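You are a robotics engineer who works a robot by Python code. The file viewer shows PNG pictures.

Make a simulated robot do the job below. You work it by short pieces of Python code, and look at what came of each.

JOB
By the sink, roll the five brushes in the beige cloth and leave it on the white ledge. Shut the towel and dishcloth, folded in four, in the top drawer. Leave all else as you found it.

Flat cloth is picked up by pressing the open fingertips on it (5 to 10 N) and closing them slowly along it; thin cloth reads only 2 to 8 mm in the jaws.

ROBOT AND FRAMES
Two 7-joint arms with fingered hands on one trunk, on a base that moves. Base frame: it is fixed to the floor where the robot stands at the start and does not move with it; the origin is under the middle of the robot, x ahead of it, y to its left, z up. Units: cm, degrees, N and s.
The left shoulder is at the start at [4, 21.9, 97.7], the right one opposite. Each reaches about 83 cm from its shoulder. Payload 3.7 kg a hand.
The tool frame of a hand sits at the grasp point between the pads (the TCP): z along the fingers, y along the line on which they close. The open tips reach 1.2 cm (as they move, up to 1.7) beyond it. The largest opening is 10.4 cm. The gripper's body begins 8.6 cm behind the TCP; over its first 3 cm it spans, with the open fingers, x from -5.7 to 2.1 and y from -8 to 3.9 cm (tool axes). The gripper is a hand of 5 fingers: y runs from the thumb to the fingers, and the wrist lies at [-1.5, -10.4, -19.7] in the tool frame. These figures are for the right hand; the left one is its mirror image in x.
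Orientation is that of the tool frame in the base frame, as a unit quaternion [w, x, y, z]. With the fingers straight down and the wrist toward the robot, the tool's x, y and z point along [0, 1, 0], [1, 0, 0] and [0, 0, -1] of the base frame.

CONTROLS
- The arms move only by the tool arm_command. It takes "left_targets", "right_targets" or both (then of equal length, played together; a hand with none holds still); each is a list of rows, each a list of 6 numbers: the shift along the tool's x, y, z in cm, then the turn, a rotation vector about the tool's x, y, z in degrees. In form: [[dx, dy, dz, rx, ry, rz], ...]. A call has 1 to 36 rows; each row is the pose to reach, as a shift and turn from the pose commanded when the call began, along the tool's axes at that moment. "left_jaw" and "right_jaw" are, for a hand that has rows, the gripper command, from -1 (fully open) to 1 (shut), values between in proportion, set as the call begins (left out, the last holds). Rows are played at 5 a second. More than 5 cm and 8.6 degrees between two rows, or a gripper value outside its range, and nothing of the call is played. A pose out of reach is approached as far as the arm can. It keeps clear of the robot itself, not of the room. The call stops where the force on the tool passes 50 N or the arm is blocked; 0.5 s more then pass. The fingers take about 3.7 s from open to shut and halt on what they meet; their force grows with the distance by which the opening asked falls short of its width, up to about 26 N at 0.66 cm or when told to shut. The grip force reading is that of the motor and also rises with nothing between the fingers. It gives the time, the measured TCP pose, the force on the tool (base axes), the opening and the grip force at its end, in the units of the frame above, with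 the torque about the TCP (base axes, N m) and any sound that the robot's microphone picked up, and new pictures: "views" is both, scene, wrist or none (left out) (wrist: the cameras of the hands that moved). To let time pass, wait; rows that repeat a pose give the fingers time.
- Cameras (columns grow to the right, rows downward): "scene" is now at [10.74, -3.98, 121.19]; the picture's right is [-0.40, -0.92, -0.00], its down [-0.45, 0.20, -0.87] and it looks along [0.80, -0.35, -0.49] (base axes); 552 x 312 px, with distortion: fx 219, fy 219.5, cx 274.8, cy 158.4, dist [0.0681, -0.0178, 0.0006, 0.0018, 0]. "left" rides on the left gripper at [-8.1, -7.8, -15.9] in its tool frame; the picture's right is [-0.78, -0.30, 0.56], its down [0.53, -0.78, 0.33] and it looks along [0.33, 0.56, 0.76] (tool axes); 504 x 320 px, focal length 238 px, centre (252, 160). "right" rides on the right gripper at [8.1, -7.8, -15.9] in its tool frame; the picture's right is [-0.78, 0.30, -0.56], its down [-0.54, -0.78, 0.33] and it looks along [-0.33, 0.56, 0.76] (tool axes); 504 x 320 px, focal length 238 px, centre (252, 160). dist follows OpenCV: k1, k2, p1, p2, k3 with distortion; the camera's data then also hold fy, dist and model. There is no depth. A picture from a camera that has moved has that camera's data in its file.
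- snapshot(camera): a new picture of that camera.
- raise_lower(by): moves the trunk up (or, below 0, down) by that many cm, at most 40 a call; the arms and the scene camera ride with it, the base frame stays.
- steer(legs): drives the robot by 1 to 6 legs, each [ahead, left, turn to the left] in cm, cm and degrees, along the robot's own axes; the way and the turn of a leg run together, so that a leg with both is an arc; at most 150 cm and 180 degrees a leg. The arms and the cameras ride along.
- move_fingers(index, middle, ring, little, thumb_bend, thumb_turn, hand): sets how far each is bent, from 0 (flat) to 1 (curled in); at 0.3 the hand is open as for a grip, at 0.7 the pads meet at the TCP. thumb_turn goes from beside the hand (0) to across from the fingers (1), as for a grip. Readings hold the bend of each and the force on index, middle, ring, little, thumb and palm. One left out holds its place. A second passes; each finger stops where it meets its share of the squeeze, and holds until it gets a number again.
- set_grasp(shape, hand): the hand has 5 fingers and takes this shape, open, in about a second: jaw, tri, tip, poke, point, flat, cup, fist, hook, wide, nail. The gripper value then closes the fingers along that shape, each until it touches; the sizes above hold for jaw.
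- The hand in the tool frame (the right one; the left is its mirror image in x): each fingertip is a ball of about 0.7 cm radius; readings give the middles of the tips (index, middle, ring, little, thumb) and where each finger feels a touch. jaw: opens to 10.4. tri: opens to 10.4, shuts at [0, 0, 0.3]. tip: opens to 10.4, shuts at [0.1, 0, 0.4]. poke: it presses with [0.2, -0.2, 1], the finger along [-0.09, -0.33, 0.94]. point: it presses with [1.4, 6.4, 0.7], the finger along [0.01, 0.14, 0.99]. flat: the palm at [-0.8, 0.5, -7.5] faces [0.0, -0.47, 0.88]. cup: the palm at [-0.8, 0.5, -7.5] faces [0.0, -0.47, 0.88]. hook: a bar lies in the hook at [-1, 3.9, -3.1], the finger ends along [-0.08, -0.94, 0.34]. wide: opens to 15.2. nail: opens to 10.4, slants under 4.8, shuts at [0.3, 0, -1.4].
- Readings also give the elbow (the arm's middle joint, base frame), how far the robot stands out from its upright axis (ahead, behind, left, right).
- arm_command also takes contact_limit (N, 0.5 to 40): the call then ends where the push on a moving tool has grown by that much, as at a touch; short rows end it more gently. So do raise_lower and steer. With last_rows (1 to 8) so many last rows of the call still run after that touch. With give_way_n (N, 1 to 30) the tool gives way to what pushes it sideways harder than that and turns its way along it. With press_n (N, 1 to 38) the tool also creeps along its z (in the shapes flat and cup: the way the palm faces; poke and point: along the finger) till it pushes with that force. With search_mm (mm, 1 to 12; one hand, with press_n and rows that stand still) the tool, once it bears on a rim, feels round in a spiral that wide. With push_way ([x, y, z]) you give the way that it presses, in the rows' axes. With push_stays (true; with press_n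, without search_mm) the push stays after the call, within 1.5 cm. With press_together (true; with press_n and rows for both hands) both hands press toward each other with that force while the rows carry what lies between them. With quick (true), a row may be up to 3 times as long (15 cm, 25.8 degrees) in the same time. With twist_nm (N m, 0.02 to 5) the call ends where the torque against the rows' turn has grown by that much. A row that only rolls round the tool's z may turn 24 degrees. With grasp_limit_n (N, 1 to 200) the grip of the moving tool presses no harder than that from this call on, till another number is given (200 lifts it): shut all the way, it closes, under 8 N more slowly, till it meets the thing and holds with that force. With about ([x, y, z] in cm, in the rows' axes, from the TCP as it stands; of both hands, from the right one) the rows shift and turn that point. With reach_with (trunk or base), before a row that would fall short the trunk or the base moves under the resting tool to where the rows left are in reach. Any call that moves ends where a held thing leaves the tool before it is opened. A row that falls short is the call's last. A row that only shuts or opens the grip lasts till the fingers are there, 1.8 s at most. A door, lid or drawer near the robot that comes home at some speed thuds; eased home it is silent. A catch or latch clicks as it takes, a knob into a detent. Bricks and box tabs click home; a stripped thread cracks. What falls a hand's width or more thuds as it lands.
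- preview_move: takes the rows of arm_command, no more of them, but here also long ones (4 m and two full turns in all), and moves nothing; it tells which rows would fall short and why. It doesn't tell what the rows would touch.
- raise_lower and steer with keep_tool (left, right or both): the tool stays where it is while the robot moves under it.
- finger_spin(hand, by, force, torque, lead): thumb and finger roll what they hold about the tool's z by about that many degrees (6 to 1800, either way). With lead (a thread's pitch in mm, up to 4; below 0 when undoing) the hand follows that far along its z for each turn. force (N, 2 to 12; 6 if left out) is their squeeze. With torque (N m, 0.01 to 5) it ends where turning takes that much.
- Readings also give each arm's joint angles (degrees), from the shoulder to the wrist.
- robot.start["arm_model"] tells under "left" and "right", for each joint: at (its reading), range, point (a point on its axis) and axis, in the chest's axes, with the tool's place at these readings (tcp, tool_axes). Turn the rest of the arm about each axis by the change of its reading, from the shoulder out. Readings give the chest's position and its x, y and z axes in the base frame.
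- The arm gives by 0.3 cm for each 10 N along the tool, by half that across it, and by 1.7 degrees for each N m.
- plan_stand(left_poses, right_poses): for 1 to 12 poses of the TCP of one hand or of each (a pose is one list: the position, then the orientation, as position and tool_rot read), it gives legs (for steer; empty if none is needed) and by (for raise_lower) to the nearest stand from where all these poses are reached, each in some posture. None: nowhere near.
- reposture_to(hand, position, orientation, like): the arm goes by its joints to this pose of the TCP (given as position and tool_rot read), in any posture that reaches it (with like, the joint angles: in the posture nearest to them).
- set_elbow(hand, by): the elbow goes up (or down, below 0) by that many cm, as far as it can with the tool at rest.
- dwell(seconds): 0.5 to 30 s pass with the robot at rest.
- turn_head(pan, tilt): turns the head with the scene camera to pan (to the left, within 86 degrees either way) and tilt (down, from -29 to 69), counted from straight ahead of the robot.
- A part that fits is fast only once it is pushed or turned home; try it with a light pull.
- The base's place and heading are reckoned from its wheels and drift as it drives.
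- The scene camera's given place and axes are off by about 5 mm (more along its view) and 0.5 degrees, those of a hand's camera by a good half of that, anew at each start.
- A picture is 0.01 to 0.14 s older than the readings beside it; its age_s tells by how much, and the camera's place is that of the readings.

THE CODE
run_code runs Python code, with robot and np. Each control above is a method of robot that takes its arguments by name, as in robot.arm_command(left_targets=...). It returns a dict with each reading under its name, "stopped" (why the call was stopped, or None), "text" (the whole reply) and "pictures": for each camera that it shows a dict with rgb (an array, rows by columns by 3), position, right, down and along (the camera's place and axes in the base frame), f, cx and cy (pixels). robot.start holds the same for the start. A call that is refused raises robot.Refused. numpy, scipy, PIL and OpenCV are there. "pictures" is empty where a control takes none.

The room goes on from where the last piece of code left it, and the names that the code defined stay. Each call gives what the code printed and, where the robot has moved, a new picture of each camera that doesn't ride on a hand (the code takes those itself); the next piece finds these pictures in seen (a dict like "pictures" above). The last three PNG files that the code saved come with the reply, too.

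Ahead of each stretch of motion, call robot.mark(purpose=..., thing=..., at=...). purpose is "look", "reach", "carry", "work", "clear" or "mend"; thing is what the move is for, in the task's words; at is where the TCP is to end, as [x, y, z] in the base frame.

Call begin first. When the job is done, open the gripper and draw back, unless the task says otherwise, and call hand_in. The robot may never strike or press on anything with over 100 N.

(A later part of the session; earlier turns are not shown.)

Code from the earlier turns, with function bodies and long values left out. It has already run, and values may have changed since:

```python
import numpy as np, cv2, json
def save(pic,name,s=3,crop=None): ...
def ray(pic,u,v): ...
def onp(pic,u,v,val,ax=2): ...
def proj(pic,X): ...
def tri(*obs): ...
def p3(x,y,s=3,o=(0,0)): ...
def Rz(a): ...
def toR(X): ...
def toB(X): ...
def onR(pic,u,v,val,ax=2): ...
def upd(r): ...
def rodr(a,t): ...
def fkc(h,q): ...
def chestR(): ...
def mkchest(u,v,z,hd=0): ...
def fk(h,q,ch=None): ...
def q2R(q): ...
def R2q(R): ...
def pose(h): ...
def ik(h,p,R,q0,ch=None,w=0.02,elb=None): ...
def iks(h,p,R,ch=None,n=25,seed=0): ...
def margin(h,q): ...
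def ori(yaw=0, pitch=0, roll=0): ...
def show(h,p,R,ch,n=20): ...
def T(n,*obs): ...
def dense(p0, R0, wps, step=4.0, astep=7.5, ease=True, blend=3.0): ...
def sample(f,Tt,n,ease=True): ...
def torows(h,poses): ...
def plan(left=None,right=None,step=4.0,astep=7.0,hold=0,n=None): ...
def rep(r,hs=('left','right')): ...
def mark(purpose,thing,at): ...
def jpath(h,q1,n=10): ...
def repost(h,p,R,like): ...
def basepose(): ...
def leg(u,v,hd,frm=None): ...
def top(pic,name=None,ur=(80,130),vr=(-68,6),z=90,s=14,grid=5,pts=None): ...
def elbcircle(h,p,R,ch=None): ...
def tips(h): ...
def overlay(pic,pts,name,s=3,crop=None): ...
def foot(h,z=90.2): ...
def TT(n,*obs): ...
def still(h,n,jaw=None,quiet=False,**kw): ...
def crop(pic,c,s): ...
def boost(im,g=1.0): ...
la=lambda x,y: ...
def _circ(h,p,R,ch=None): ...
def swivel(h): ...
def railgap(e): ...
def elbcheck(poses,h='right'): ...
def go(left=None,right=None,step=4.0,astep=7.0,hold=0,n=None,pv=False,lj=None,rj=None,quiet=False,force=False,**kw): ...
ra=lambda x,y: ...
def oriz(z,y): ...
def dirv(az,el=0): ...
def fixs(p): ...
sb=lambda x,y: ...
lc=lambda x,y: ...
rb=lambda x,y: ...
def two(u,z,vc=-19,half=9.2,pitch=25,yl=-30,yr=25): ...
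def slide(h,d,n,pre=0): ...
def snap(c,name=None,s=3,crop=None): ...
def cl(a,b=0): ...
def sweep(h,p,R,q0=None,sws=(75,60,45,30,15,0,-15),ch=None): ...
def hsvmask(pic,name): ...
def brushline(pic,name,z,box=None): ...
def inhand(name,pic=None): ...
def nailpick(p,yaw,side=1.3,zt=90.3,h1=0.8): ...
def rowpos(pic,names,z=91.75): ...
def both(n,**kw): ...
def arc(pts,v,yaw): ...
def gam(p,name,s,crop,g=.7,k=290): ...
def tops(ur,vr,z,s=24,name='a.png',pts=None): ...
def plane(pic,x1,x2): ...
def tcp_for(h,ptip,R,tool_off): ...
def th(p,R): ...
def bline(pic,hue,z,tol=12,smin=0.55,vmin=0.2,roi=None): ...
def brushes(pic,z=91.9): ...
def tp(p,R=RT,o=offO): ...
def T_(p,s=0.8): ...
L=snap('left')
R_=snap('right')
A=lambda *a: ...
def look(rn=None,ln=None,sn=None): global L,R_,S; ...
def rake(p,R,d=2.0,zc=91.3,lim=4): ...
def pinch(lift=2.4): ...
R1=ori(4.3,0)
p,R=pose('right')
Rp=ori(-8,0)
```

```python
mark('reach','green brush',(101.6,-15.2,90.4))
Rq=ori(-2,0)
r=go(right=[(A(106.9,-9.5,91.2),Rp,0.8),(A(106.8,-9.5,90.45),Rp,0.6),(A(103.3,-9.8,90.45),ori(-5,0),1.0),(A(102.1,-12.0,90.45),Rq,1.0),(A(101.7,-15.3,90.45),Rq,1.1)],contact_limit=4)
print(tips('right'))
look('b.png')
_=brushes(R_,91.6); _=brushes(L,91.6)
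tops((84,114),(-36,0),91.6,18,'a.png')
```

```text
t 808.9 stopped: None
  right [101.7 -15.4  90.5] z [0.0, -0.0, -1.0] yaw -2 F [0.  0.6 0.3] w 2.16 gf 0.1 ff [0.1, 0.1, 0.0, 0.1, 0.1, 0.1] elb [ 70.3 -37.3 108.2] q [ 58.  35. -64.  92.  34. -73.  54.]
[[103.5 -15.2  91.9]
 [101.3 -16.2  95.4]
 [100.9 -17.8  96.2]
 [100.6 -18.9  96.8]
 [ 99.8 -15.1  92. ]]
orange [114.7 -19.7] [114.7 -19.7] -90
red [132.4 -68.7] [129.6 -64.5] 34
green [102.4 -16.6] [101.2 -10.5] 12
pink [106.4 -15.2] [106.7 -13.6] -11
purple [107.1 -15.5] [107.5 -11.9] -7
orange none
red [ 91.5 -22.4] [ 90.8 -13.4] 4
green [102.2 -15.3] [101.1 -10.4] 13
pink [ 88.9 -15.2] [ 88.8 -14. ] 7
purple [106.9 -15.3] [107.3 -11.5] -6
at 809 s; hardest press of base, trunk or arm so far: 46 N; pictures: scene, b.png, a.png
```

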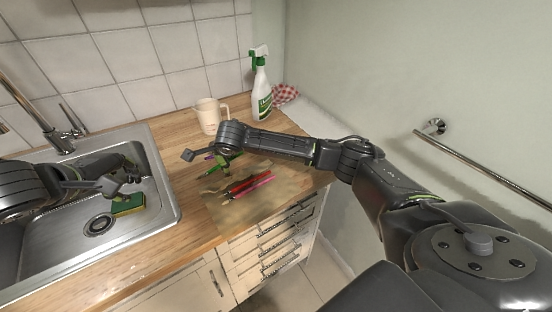

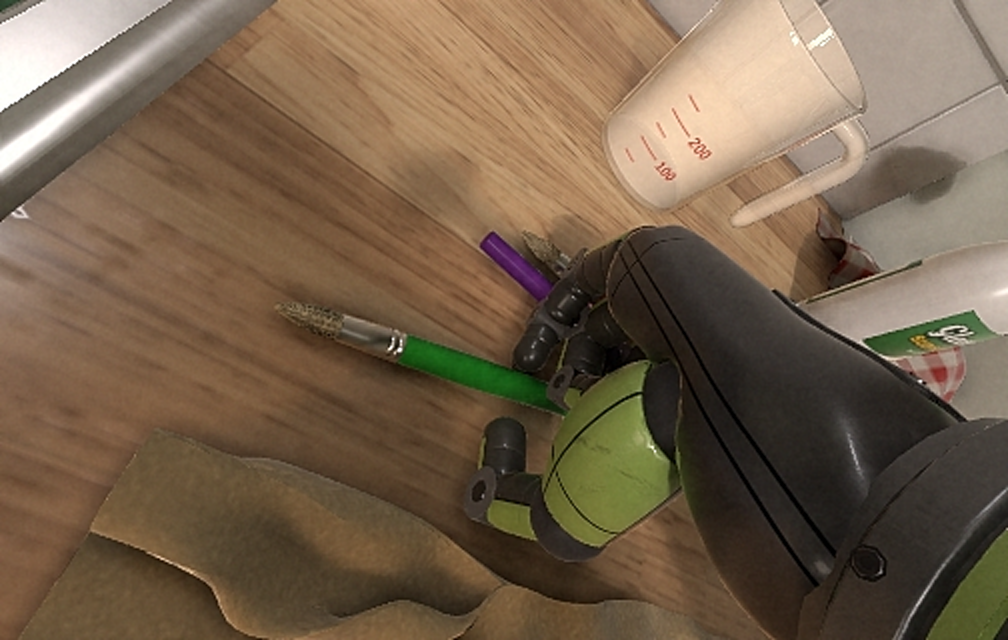

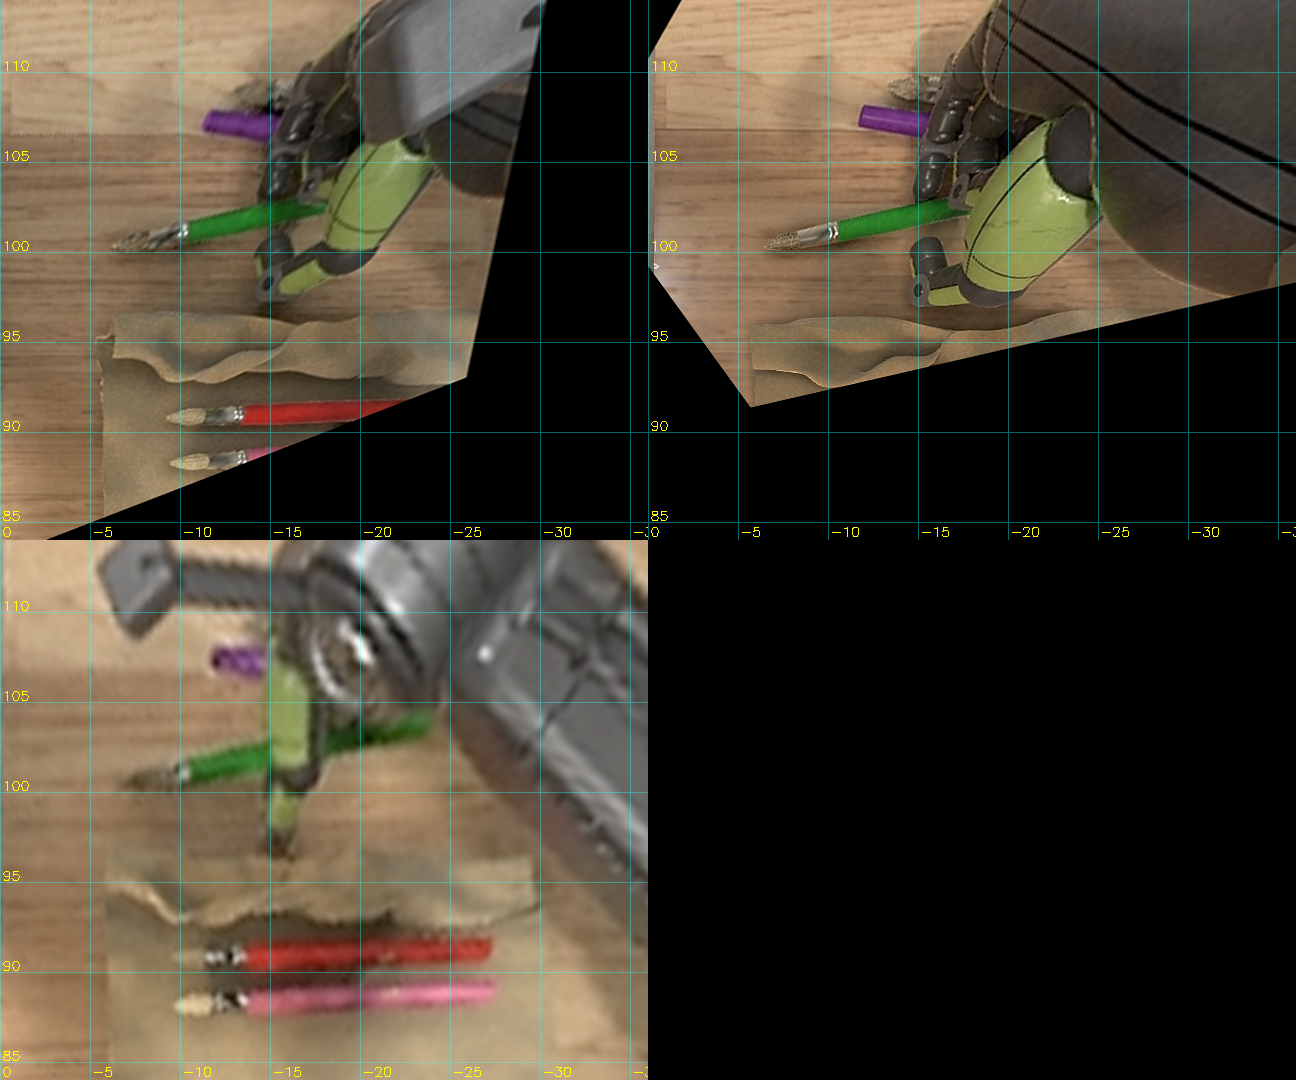

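```python
r=go(right=[(A(101.9,-15.6,90.35),ori(10,0),1.0)],astep=6,quiet=True)
mark('carry','green brush',(89.9,-19,92))
r=pinch()
print(tips('right'))
look('b.png')
_=brushes(R_,94); _=brushes(L,94)
tops((84,114),(-36,0),94,18,'a.png')
```

```text
t 812.8 stopped: None
  right [101.9 -15.6  90.2] z [0.0, 0.0, -1.0] yaw 10 F [ 0.6 -0.5  3.2] w 0.88 gf 5.3 ff [6.5, 0.0, 0.0, 0.0, 3.8, 0.1] elb [ 69.7 -38.5 108.6] q [ 58.  37. -64.  90.  42. -65.  40.]
t 814.1 stopped: None
  right [101.9 -15.6  92.5] z [0.0, -0.0, -1.0] yaw 10 F [0.1 0.3 0. ] w 0.84 gf 5.4 ff [3.3, 0.0, 0.0, 0.1, 3.4, 0.0] elb [ 70.  -38.7 109.4] q [ 60.  38. -63.  91.  44. -68.  39.]
[[102.9 -15.   93.9]
 [101.9 -16.5  98.2]
 [101.7 -18.2  98.8]
 [102.  -19.3  99.4]
 [100.6 -15.5  94. ]]
orange [93.4 -7.4] [93.4 -7.3] -10
red none
green [102.2 -16.8] [100.5 -10.6] 16
pink [104.9 -11.5] [105.6 -11.4] -83
purple [105.1 -14.2] [105.5 -11.5] -9
orange none
red [ 90.6 -19.8] [ 90.1 -11.6] 4
green [102.  -15.9] [100.4 -10.4] 17
pink [ 88.4 -13.4] [ 88.1 -12. ] 12
purple [104.6 -13.6] [104.9  -9.8] -4
at 814 s; hardest press of base, trunk or arm so far: 46 N; pictures: scene, b.png, a.png
```

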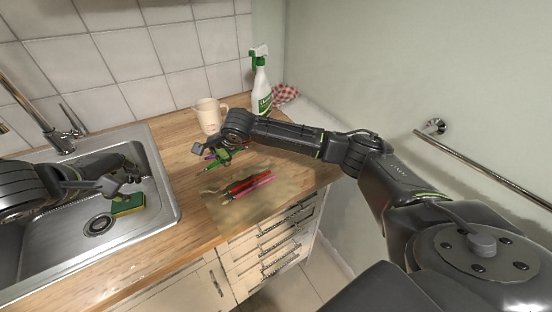

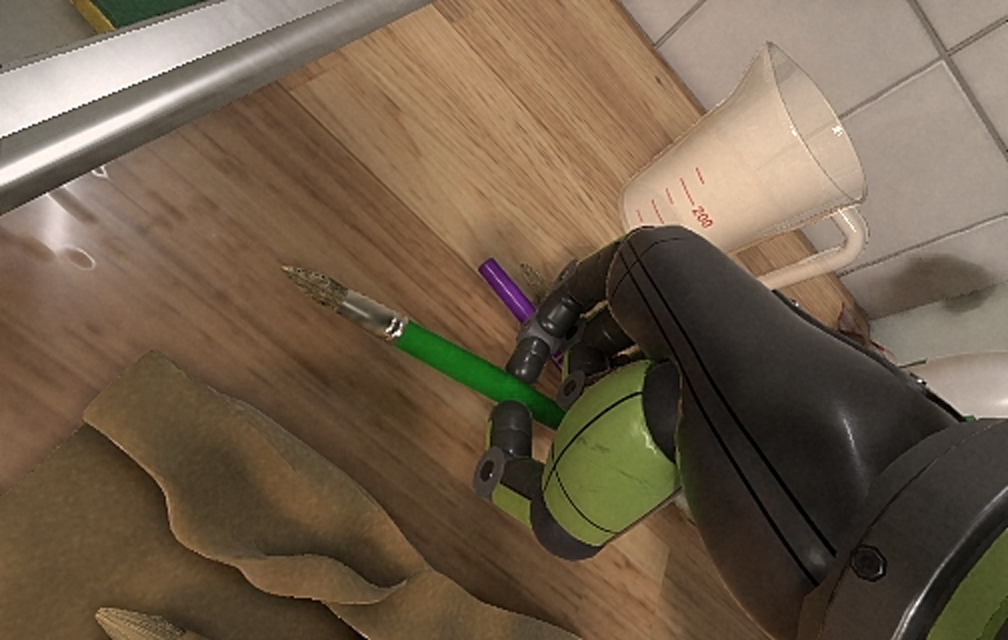

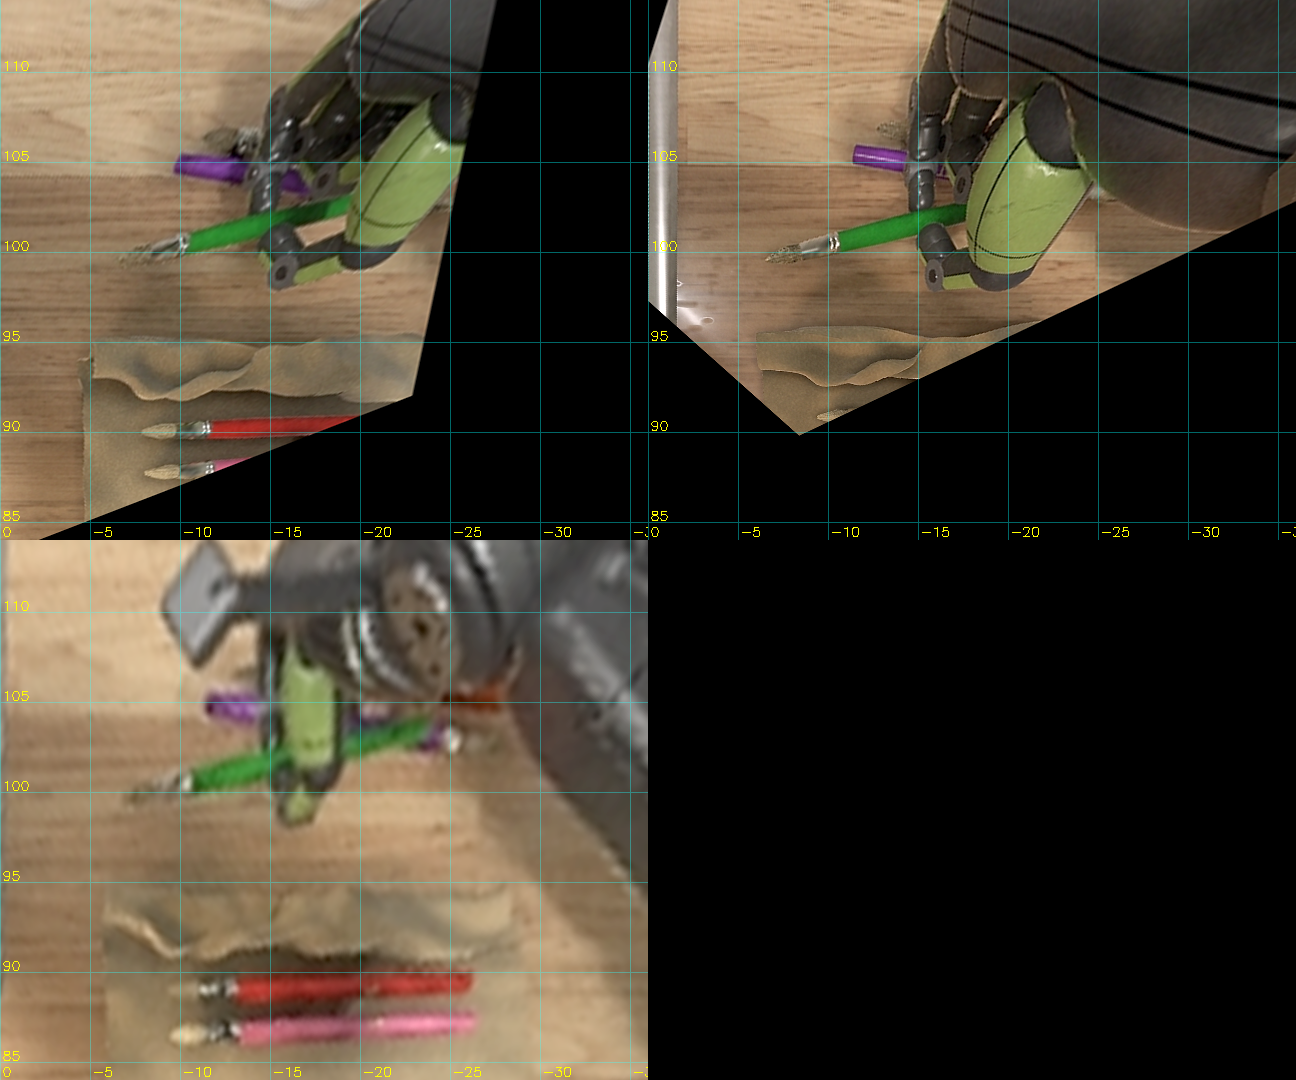

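```python
R1=ori(-2,0)
mark('carry','green brush',(89.85,-18.85,91.8))
r=go(right=[(A(100.8,-16,94.0),ori(8,0),1.2),(A(91.5,-18.6,94.0),ori(-1,0),2.2),(A(89.85,-18.85,93.0),R1,1.5),(A(89.85,-18.85,91.85),R1,0.6)],astep=5)
look('b.png')
_=brushes(R_,93.2); _=brushes(L,93.2)
tops((78,112),(-36,0),93.2,18,'a.png')
```

```text
t 816.6 stopped: None
  right [ 89.9 -18.9  91.9] z [-0.01, 0.0, -1.0] yaw -2 F [-0.1  0.3 -0.2] w 0.84 gf 5.5 ff [3.3, 0.1, 0.0, 0.0, 3.3, 0.0] elb [ 63.5 -44.6 109.2] q [ 50.  52. -62. 121.  34. -80.  64.]
orange [105.5 -26.4] [106.3 -16.8] -5
red [130.9 -60.1] [127.7 -56.6] 43
green [ 90.1 -19.2] [ 89.6 -13.8] 5
pink [102.7 -20.4] [104.4 -16.8] -25
purple [103.4 -23.8] [104.2 -17.5] -7
orange [106.1 -26.8] [106.9 -15.7] -4
red [ 90.9 -17.3] [ 90.7 -12.4] 3
green [ 90.3 -19. ] [ 89.8 -13.7] 6
pink [103.9 -17.5] [104.1 -16.8] -14
purple [103.9 -23.3] [104.8 -16.3] -8
at 817 s; hardest press of base, trunk or arm so far: 46 N; pictures: scene, b.png, a.png
```

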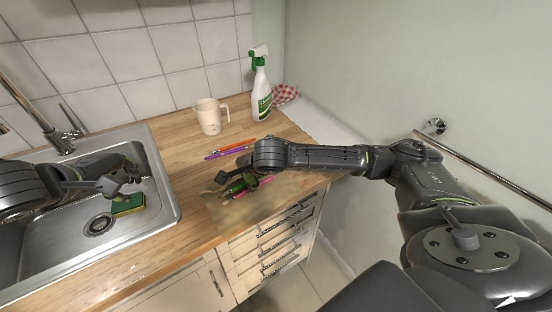

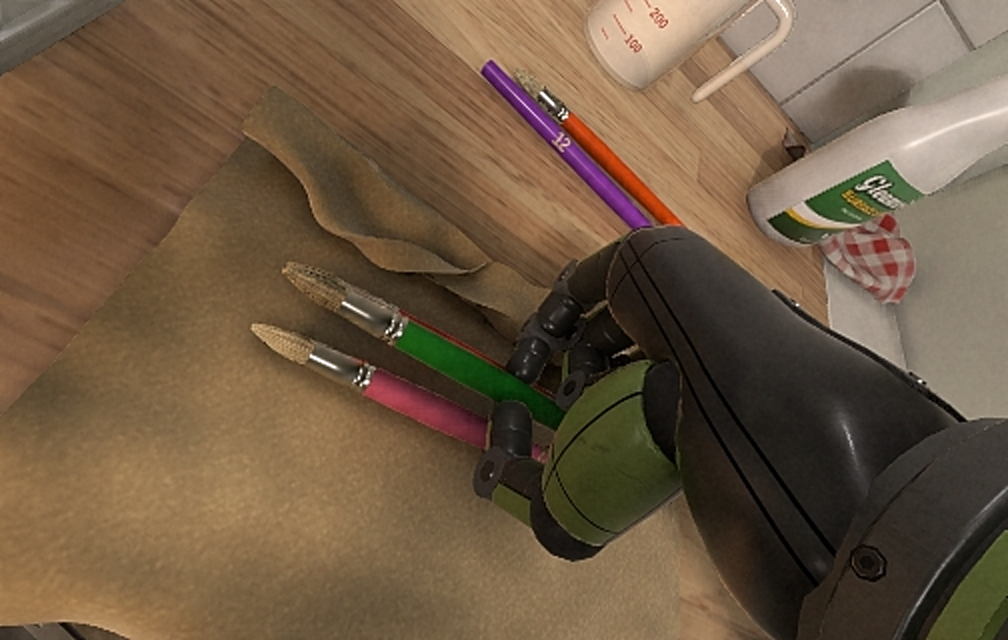

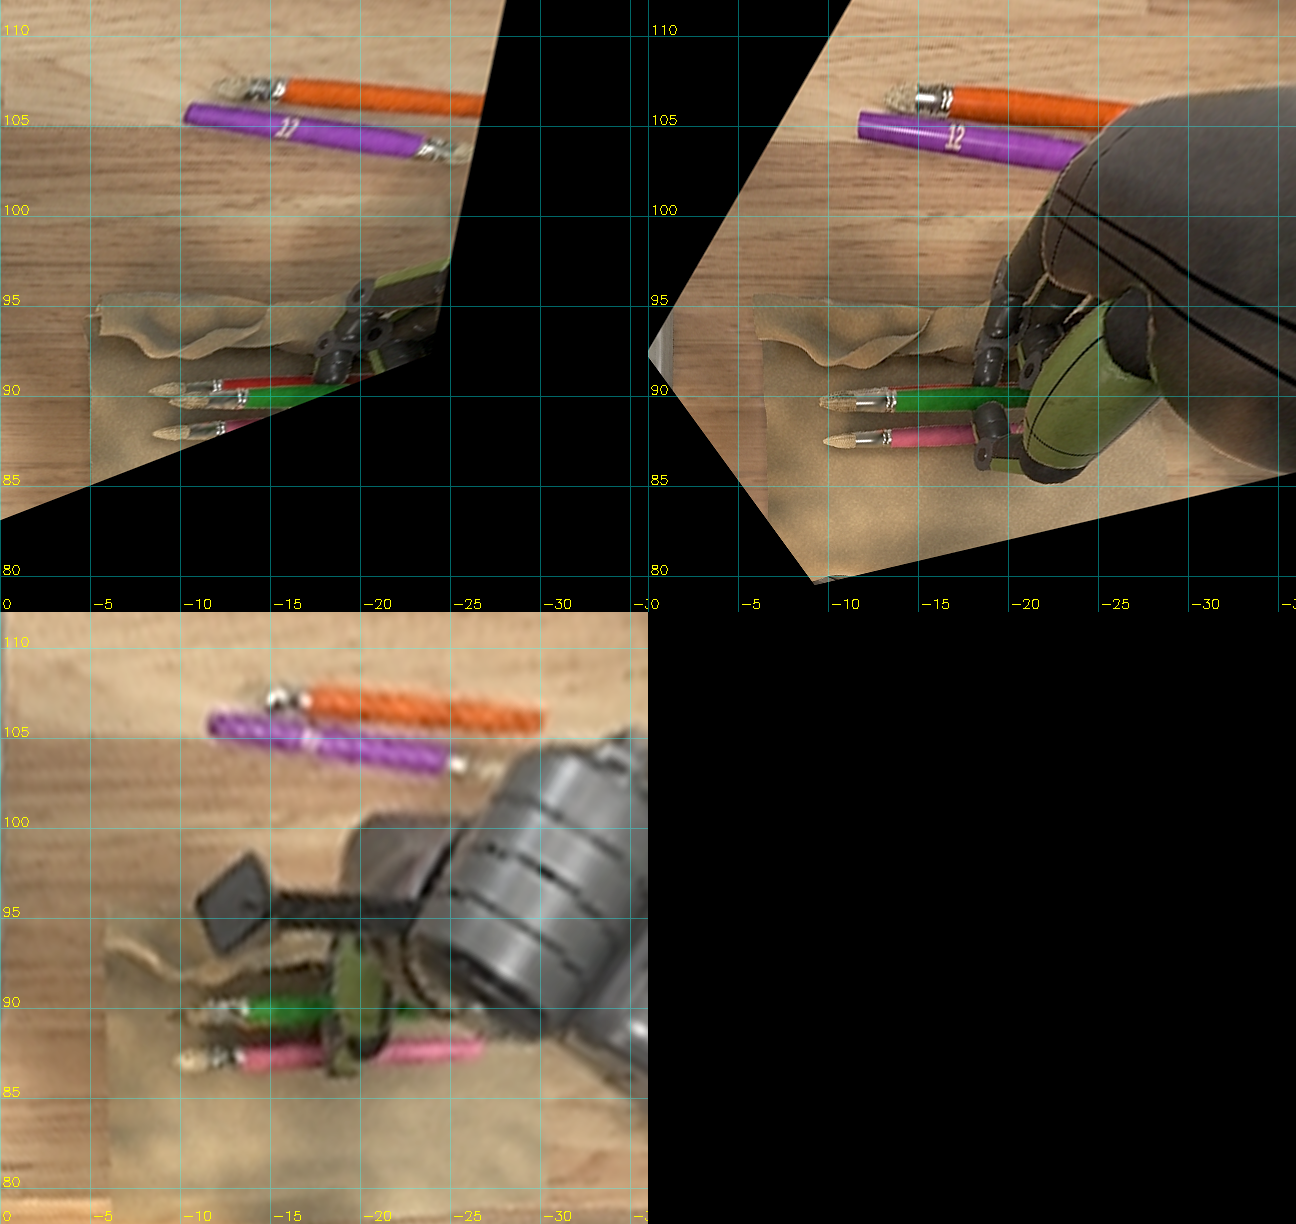

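```python
mark('clear','green brush',(89.85,-18.85,94))
p,R=pose('right')
r=still('right',2,jaw=0.72,quiet=True)
Rp=ori(-8,0)
mark('reach','purple brush',(105.7,-19.9,92.2))
r=go(right=[(p+[0,0,2.2],R,1.3),(A(95,-19,94.6),ori(-3,0),3),(A(103.5,-19.8,94.2),Rp,3),(A(105.7,-19.9,92.2),Rp,1.2)],rj=0.58)
print(tips('right'))
look('b.png')
_=brushes(R_,91.6); _=brushes(L,91.6)
tops((84,114),(-36,0),91.6,18,'a.png')
```

```text
t 820.3 stopped: None
  right [105.7 -19.9  92.2] z [-0.0, 0.0, -1.0] yaw -8 F [-0.3 -0.   0.4] w 2.12 gf 0.1 ff [0.0, 0.1, 0.0, 0.0, 0.0, 0.0] elb [ 71.1 -37.2 109.5] q [ 61.  34. -61.  82.  37. -72.  51.]
[[107.6 -19.9  93.4]
 [105.2 -20.7  96.8]
 [104.7 -22.2  97.7]
 [104.5 -23.3  98.3]
 [104.  -19.2  93.7]]
orange [108.7 -20.3] [108.8 -17.4] -3
red [130.6 -66.6] [128.4 -63.4] 35
green none
pink [106. -18.] [106.7 -18. ] -83
purple [105.8 -23.2] [107.6 -11.8] -9
orange [107.9 -25.2] [108.6 -17.1] -5
red [ 91.5 -22.4] [ 91.  -13.5] 3
green [ 90.3 -19.1] [ 89.7 -13.6] 6
pink [105.8 -16.6] [106.  -15.5] -9
purple [106.6 -17.1] [107.3 -11.5] -7
at 820 s; hardest press of base, trunk or arm so far: 46 N; pictures: scene, b.png, a.png
```

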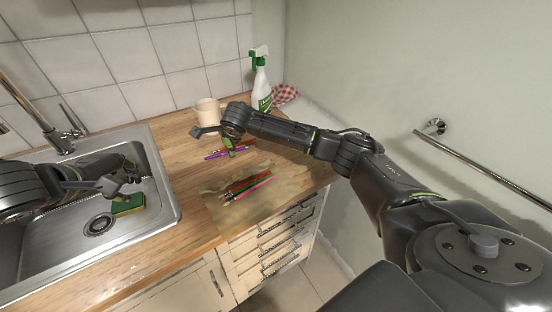

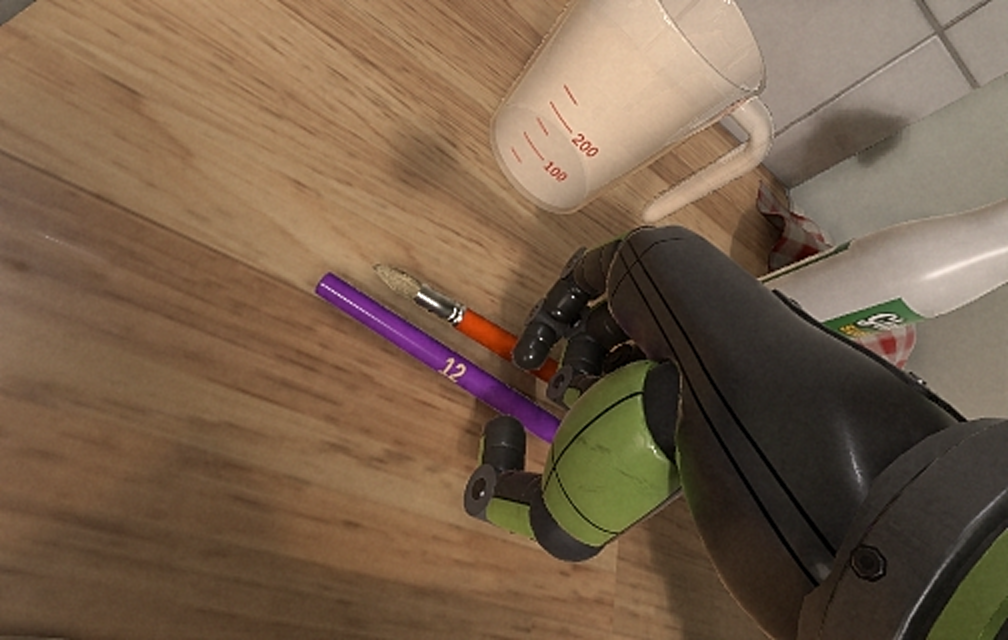

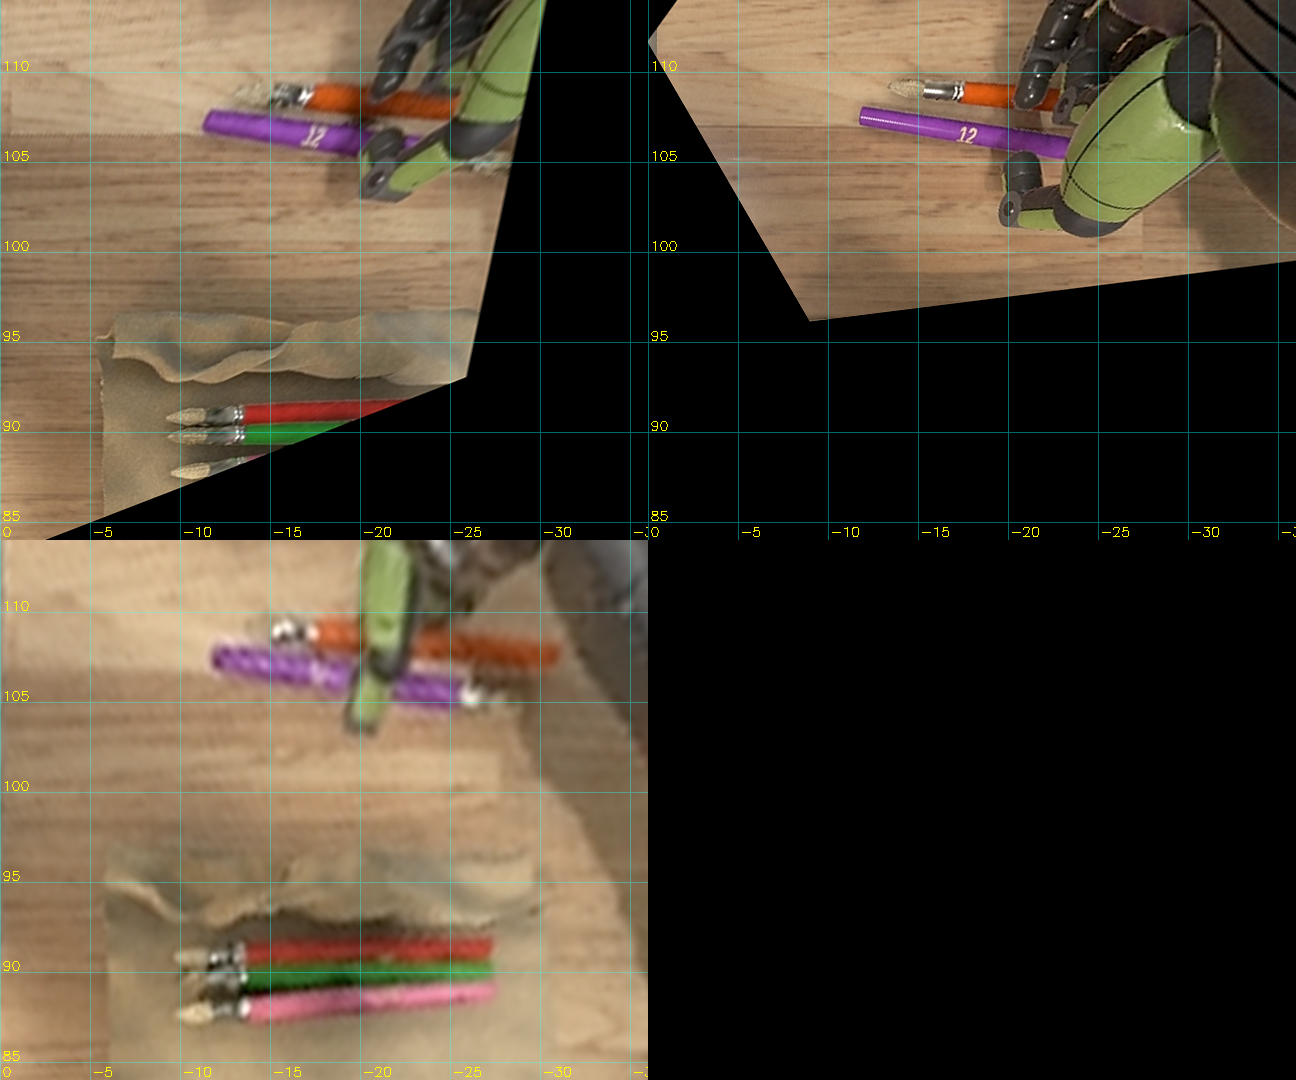

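```python
y=Rp[:,1]; p0=A(105.6,-19.9,0)
r=go(right=[(p0+[0,0,91.2],Rp,0.7),(p0-0.2*y+[0,0,90.75],Rp,0.5),(p0-0.8*y+[0,0,90.45],Rp,0.5),(p0-1.5*y+[0,0,90.35],Rp,0.7)],contact_limit=5)
if not r['stopped']:
    mark('carry','purple brush',(90.5,-19,92))
    r=pinch()
print(tips('right'))
look('b.png')
_=brushes(R_,94); _=brushes(L,94)
tops((84,114),(-36,0),94,18,'a.png')
```

```text
t 822.0 stopped: stopped in row 6 (right hand): the force on the tool changed by as much as was asked; the commanded pose now lies on the row's line, as far along as the tool got
  right [105.1 -19.9  90.9] z [0.01, 0.0, -1.0] yaw -8 F [0.1 0.2 0.3] w 2.16 gf 0.1 ff [0.0, 0.1, 0.0, 0.0, 0.1, 0.0] elb [ 70.5 -37.5 108.7] q [ 59.  35. -61.  83.  35. -71.  52.]
[[106.9 -20.   92.2]
 [104.5 -20.7  95.6]
 [104.  -22.2  96.5]
 [103.8 -23.3  97. ]
 [103.3 -19.3  92.3]]
orange [107.5 -18.8] [107.8 -16.5] -6
red [126.  -58.5] [123.9 -55.5] 35
green [121.8 -45.9] [121.5 -45.9] 70
pink [105.  -11.5] [104.7 -11.4] 69
purple [103.4 -20.3] [104.6 -11.5] -8
orange [106.5 -17.4] [106.7 -15.1] -5
red [ 90.6 -19.7] [ 90.2 -11.6] 3
green [ 89.6 -16.9] [ 89.  -11.7] 6
pink [ 88.  -12.4] [ 87.9 -12. ] 20
purple [102.6 -17.2] [103.4  -9.6] -6
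at 822 s; hardest press of base, trunk or arm so far: 46 N; pictures: scene, b.png, a.png
```

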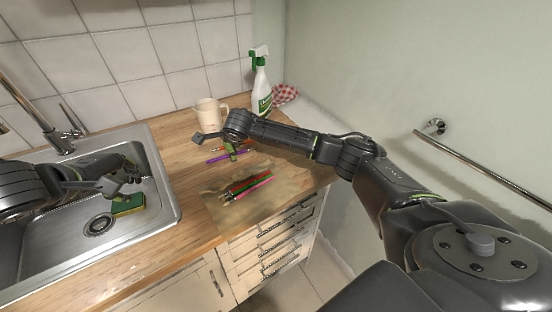

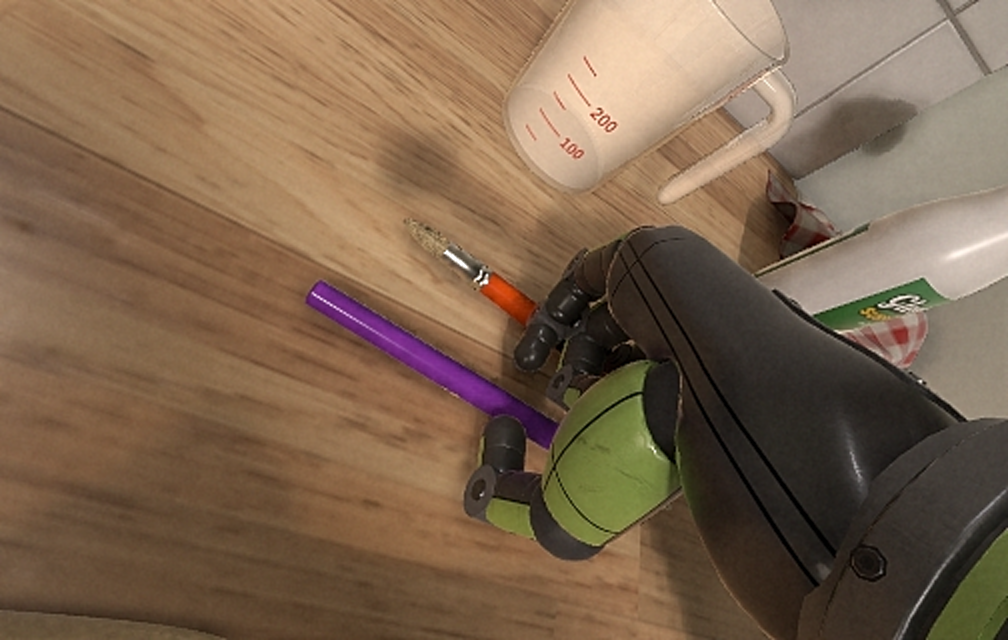

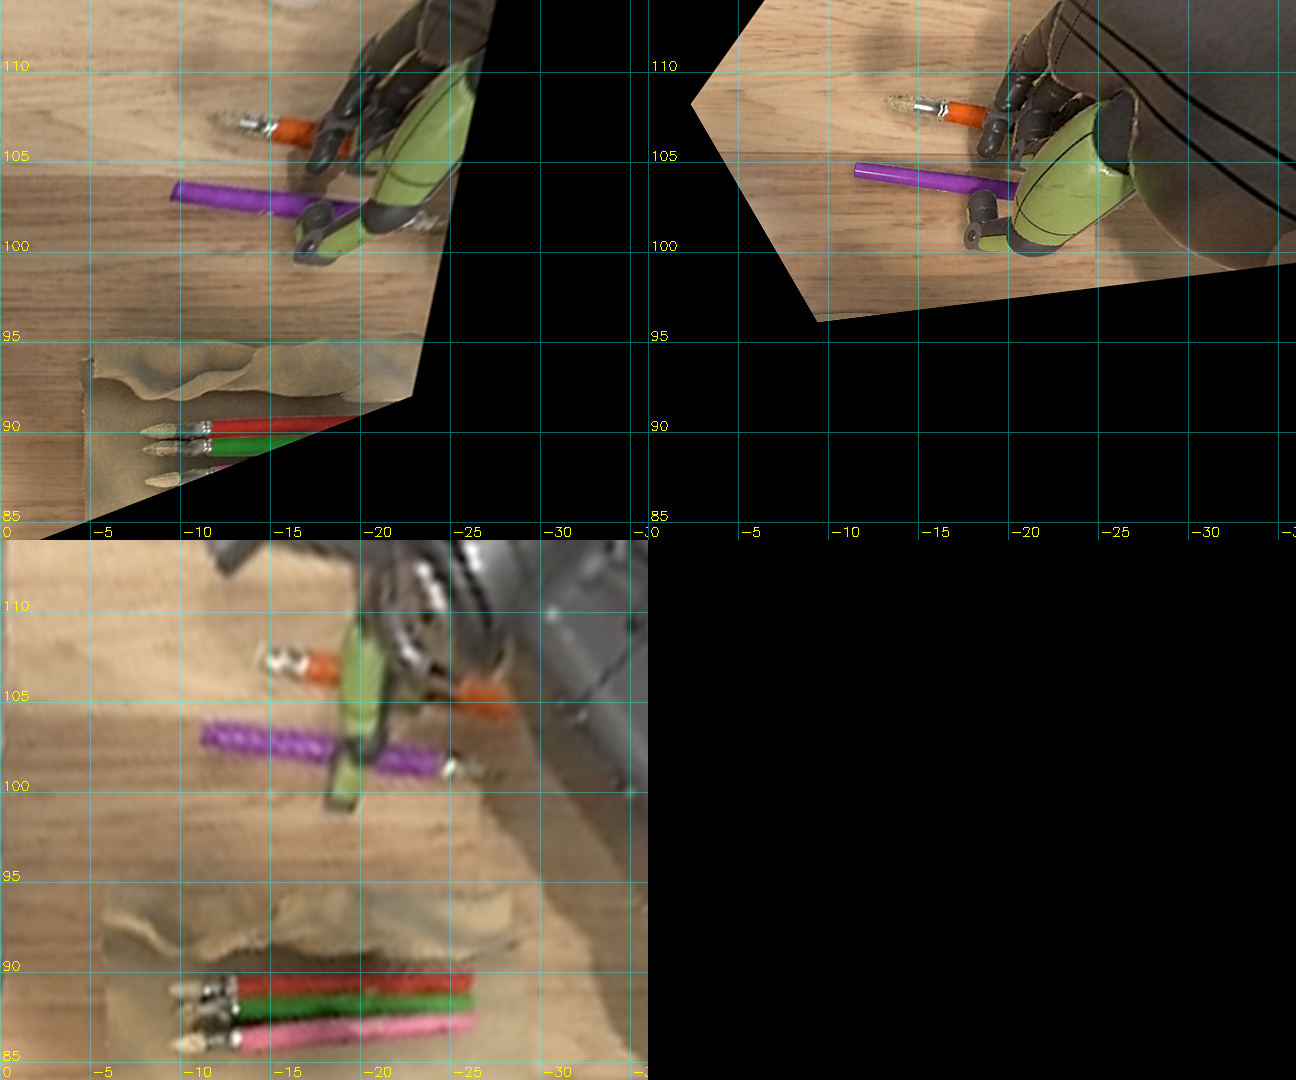

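```python
b=brushes(R_,91.6)
a_,b_=b['purple'][:2]; d=(a_-b_)/np.linalg.norm(a_-b_); c=b_+8.4*d; print(c)
r=go(right=[(A(c[0]+0.1,c[1]-0.3,90.7),Rp,0.6),(A(c[0]+0.1,c[1]-0.3,90.35),Rp,0.5)],contact_limit=5)
mark('carry','purple brush',(90.5,-19,92))
r=pinch()
print(tips('right'))
look('b.png')
_=brushes(R_,94); _=brushes(L,94)
tops((84,114),(-36,0),94,18,'a.png')
```

```text
orange [109.3 -20.3] [109.6 -17.6] -6
red [131.3 -67.4] [128.8 -64. ] 35
green [126.2 -52.6] [126.  -52.5] 70
pink [106.3 -11.7] [106.  -11.6] 69
purple [104.4 -22.1] [105.8 -11.6] -8
[104.7 -20. ]
t 822.9 stopped: None
  right [104.8 -20.3  90.4] z [-0.0, 0.0, -1.0] yaw -8 F [-0.2  0.1  0.2] w 2.16 gf 0.1 ff [0.1, 0.0, 0.1, 0.1, 0.0, 0.1] elb [ 70.3 -37.6 108.6] q [ 58.  36. -62.  83.  36. -71.  52.]
t 825.9 stopped: None
  right [104.8 -20.3  90.2] z [0.0, 0.0, -1.0] yaw -8 F [ 0.1 -0.9  3.9] w 0.68 gf 5.6 ff [7.6, 0.0, 0.0, 0.0, 4.4, 0.0] elb [ 70.3 -37.6 108.5] q [ 58.  35. -61.  83.  35. -70.  52.]
t 827.1 stopped: None
  right [104.8 -20.2  92.5] z [-0.0, 0.0, -1.0] yaw -8 F [0.1 0.3 0. ] w 0.6 gf 4.9 ff [4.1, 0.0, 0.0, 0.0, 4.1, 0.0] elb [ 70.6 -37.9 109.4] q [ 60.  36. -60.  85.  37. -73.  51.]
[[105.8 -20.   93.8]
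 [104.4 -21.1  98.2]
 [103.9 -22.7  98.9]
 [103.7 -23.8  99.4]
 [103.5 -19.8  94. ]]
orange [107.8 -19.9] [108.4 -16.7] -10
red [126.  -58.4] [124.1 -56. ] 37
green none
pink [106.  -11.6] [105.5 -11.5] 67
purple [104.5 -21. ] [105.4 -11.6] -6
orange [106.4 -18.7] [107.2 -15.3] -12
red [ 90.6 -19.7] [ 90.2 -11.7] 3
green [ 89.6 -16.8] [ 89.  -11.7] 6
pink [ 88.  -12.3] [ 87.9 -12.1] 22
purple [104.5 -19.8] [105.1 -11.1] -4
at 827 s; hardest press of base, trunk or arm so far: 46 N; pictures: scene, b.png, a.png
```

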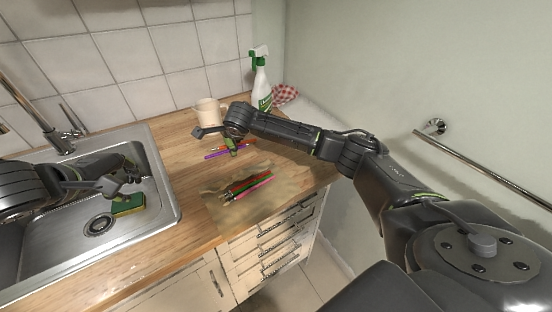

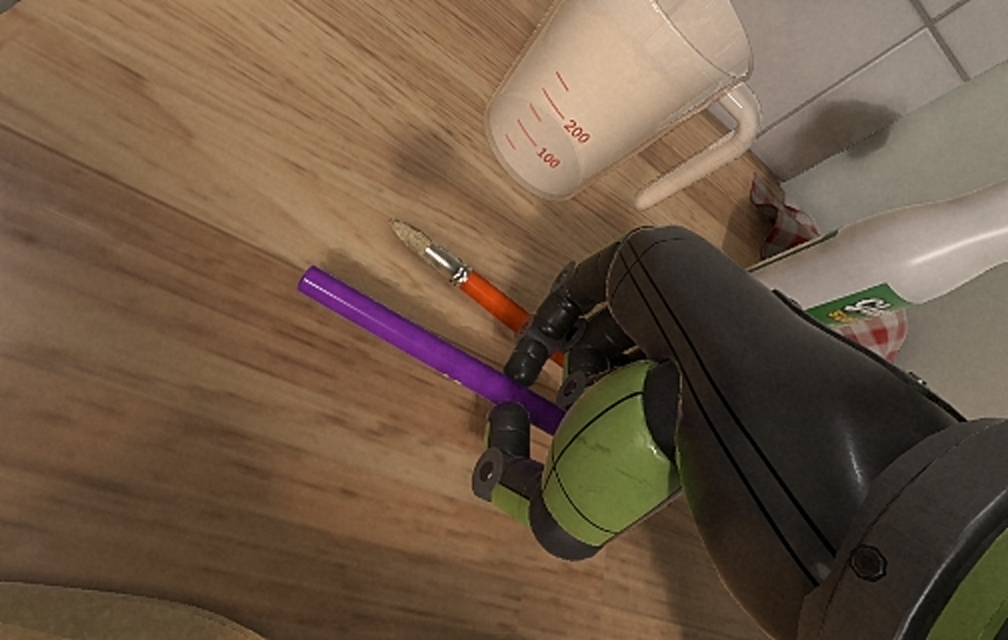

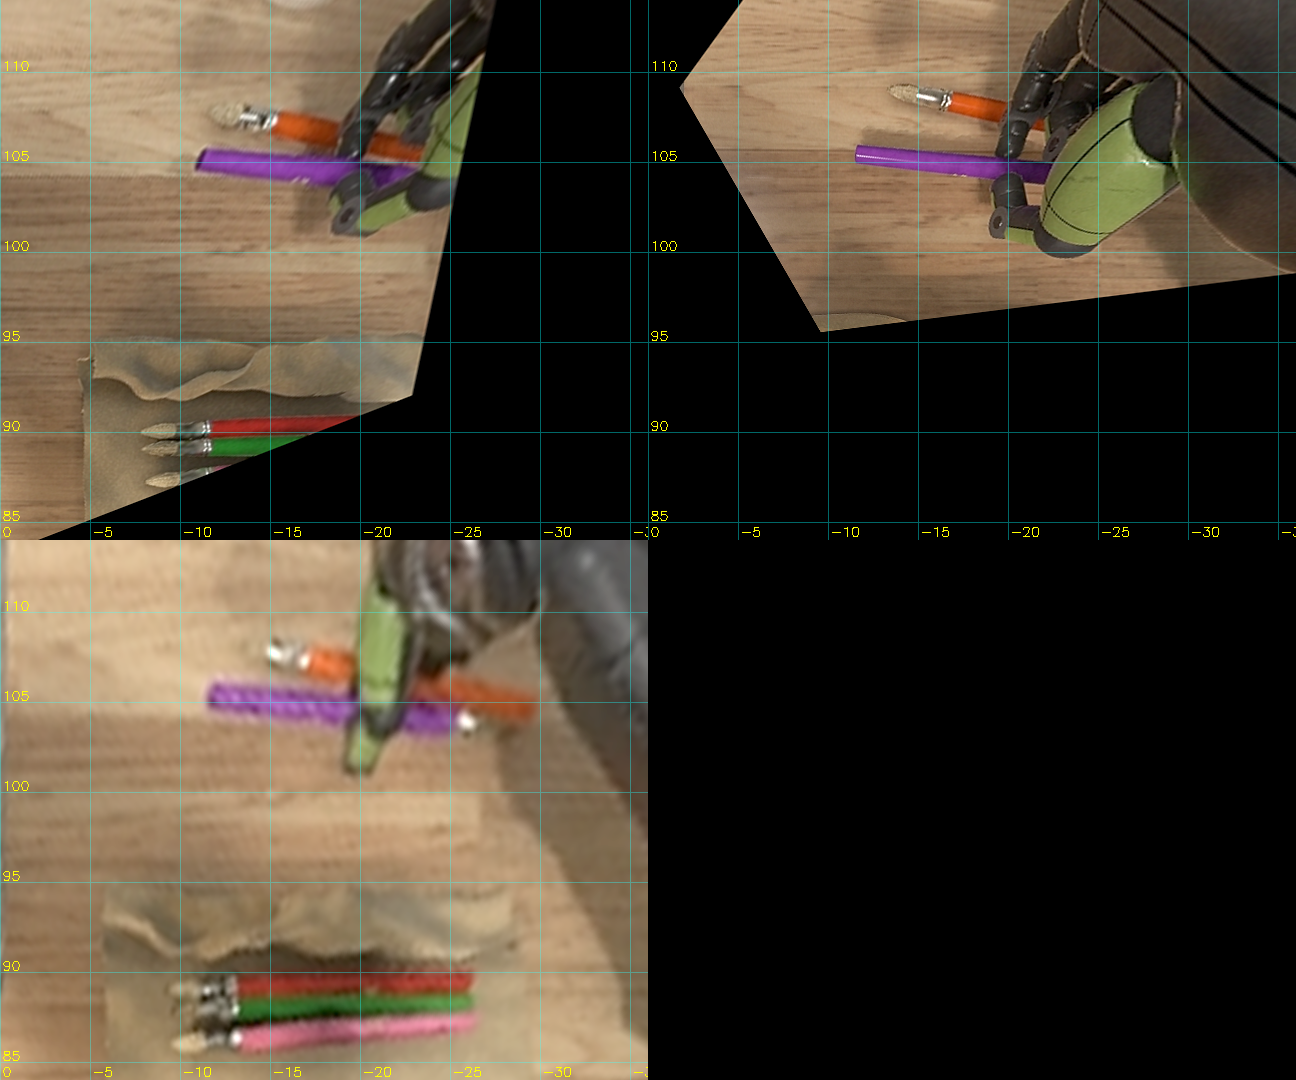

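```python
R1=ori(1,0)
mark('carry','purple brush',(90.85,-18.2,91.7))
r=go(right=[(A(103.5,-20,94.0),ori(-7,0),1.2),(A(92.5,-18.4,94.0),R1,2.2),(A(90.85,-18.2,93.0),R1,1.5),(A(90.85,-18.2,91.75),R1,0.6)],astep=5)
look('b.png')
_=brushes(R_,93.1); _=brushes(L,93.1)
tops((78,112),(-36,0),92.9,18,'a.png')
```

```text
t 830.0 stopped: None
  right [ 90.8 -18.3  91.8] z [0.0, -0.0, -1.0] yaw 1 F [-0.2  0.1  0.5] w 0.6 gf 5.3 ff [4.2, 0.0, 0.0, 0.0, 4.1, 0.0] elb [ 63.8 -44.1 108.6] q [ 49.  51. -61. 119.  34. -78.  60.]
orange [106.2 -24.1] [107.5 -17. ] -11
red [131.3 -60.6] [128.  -56.9] 43
green [ 89.  -16.6] [ 88.9 -13.4] 2
pink [ 88.  -17.3] [ 87.9 -15.3] 2
purple [ 90.9 -20. ] [90.4 -9.6] 3
orange [106.  -26.8] [108.1 -16.1] -11
red none
green [ 89.3 -15.8] [ 89.2 -12.4] 1
pink [ 90.1 -14.5] [ 90.  -12.2] 3
purple [ 91.  -19.1] [90.3 -9.1] 4
at 830 s; hardest press of base, trunk or arm so far: 46 N; pictures: scene, b.png, a.png
```

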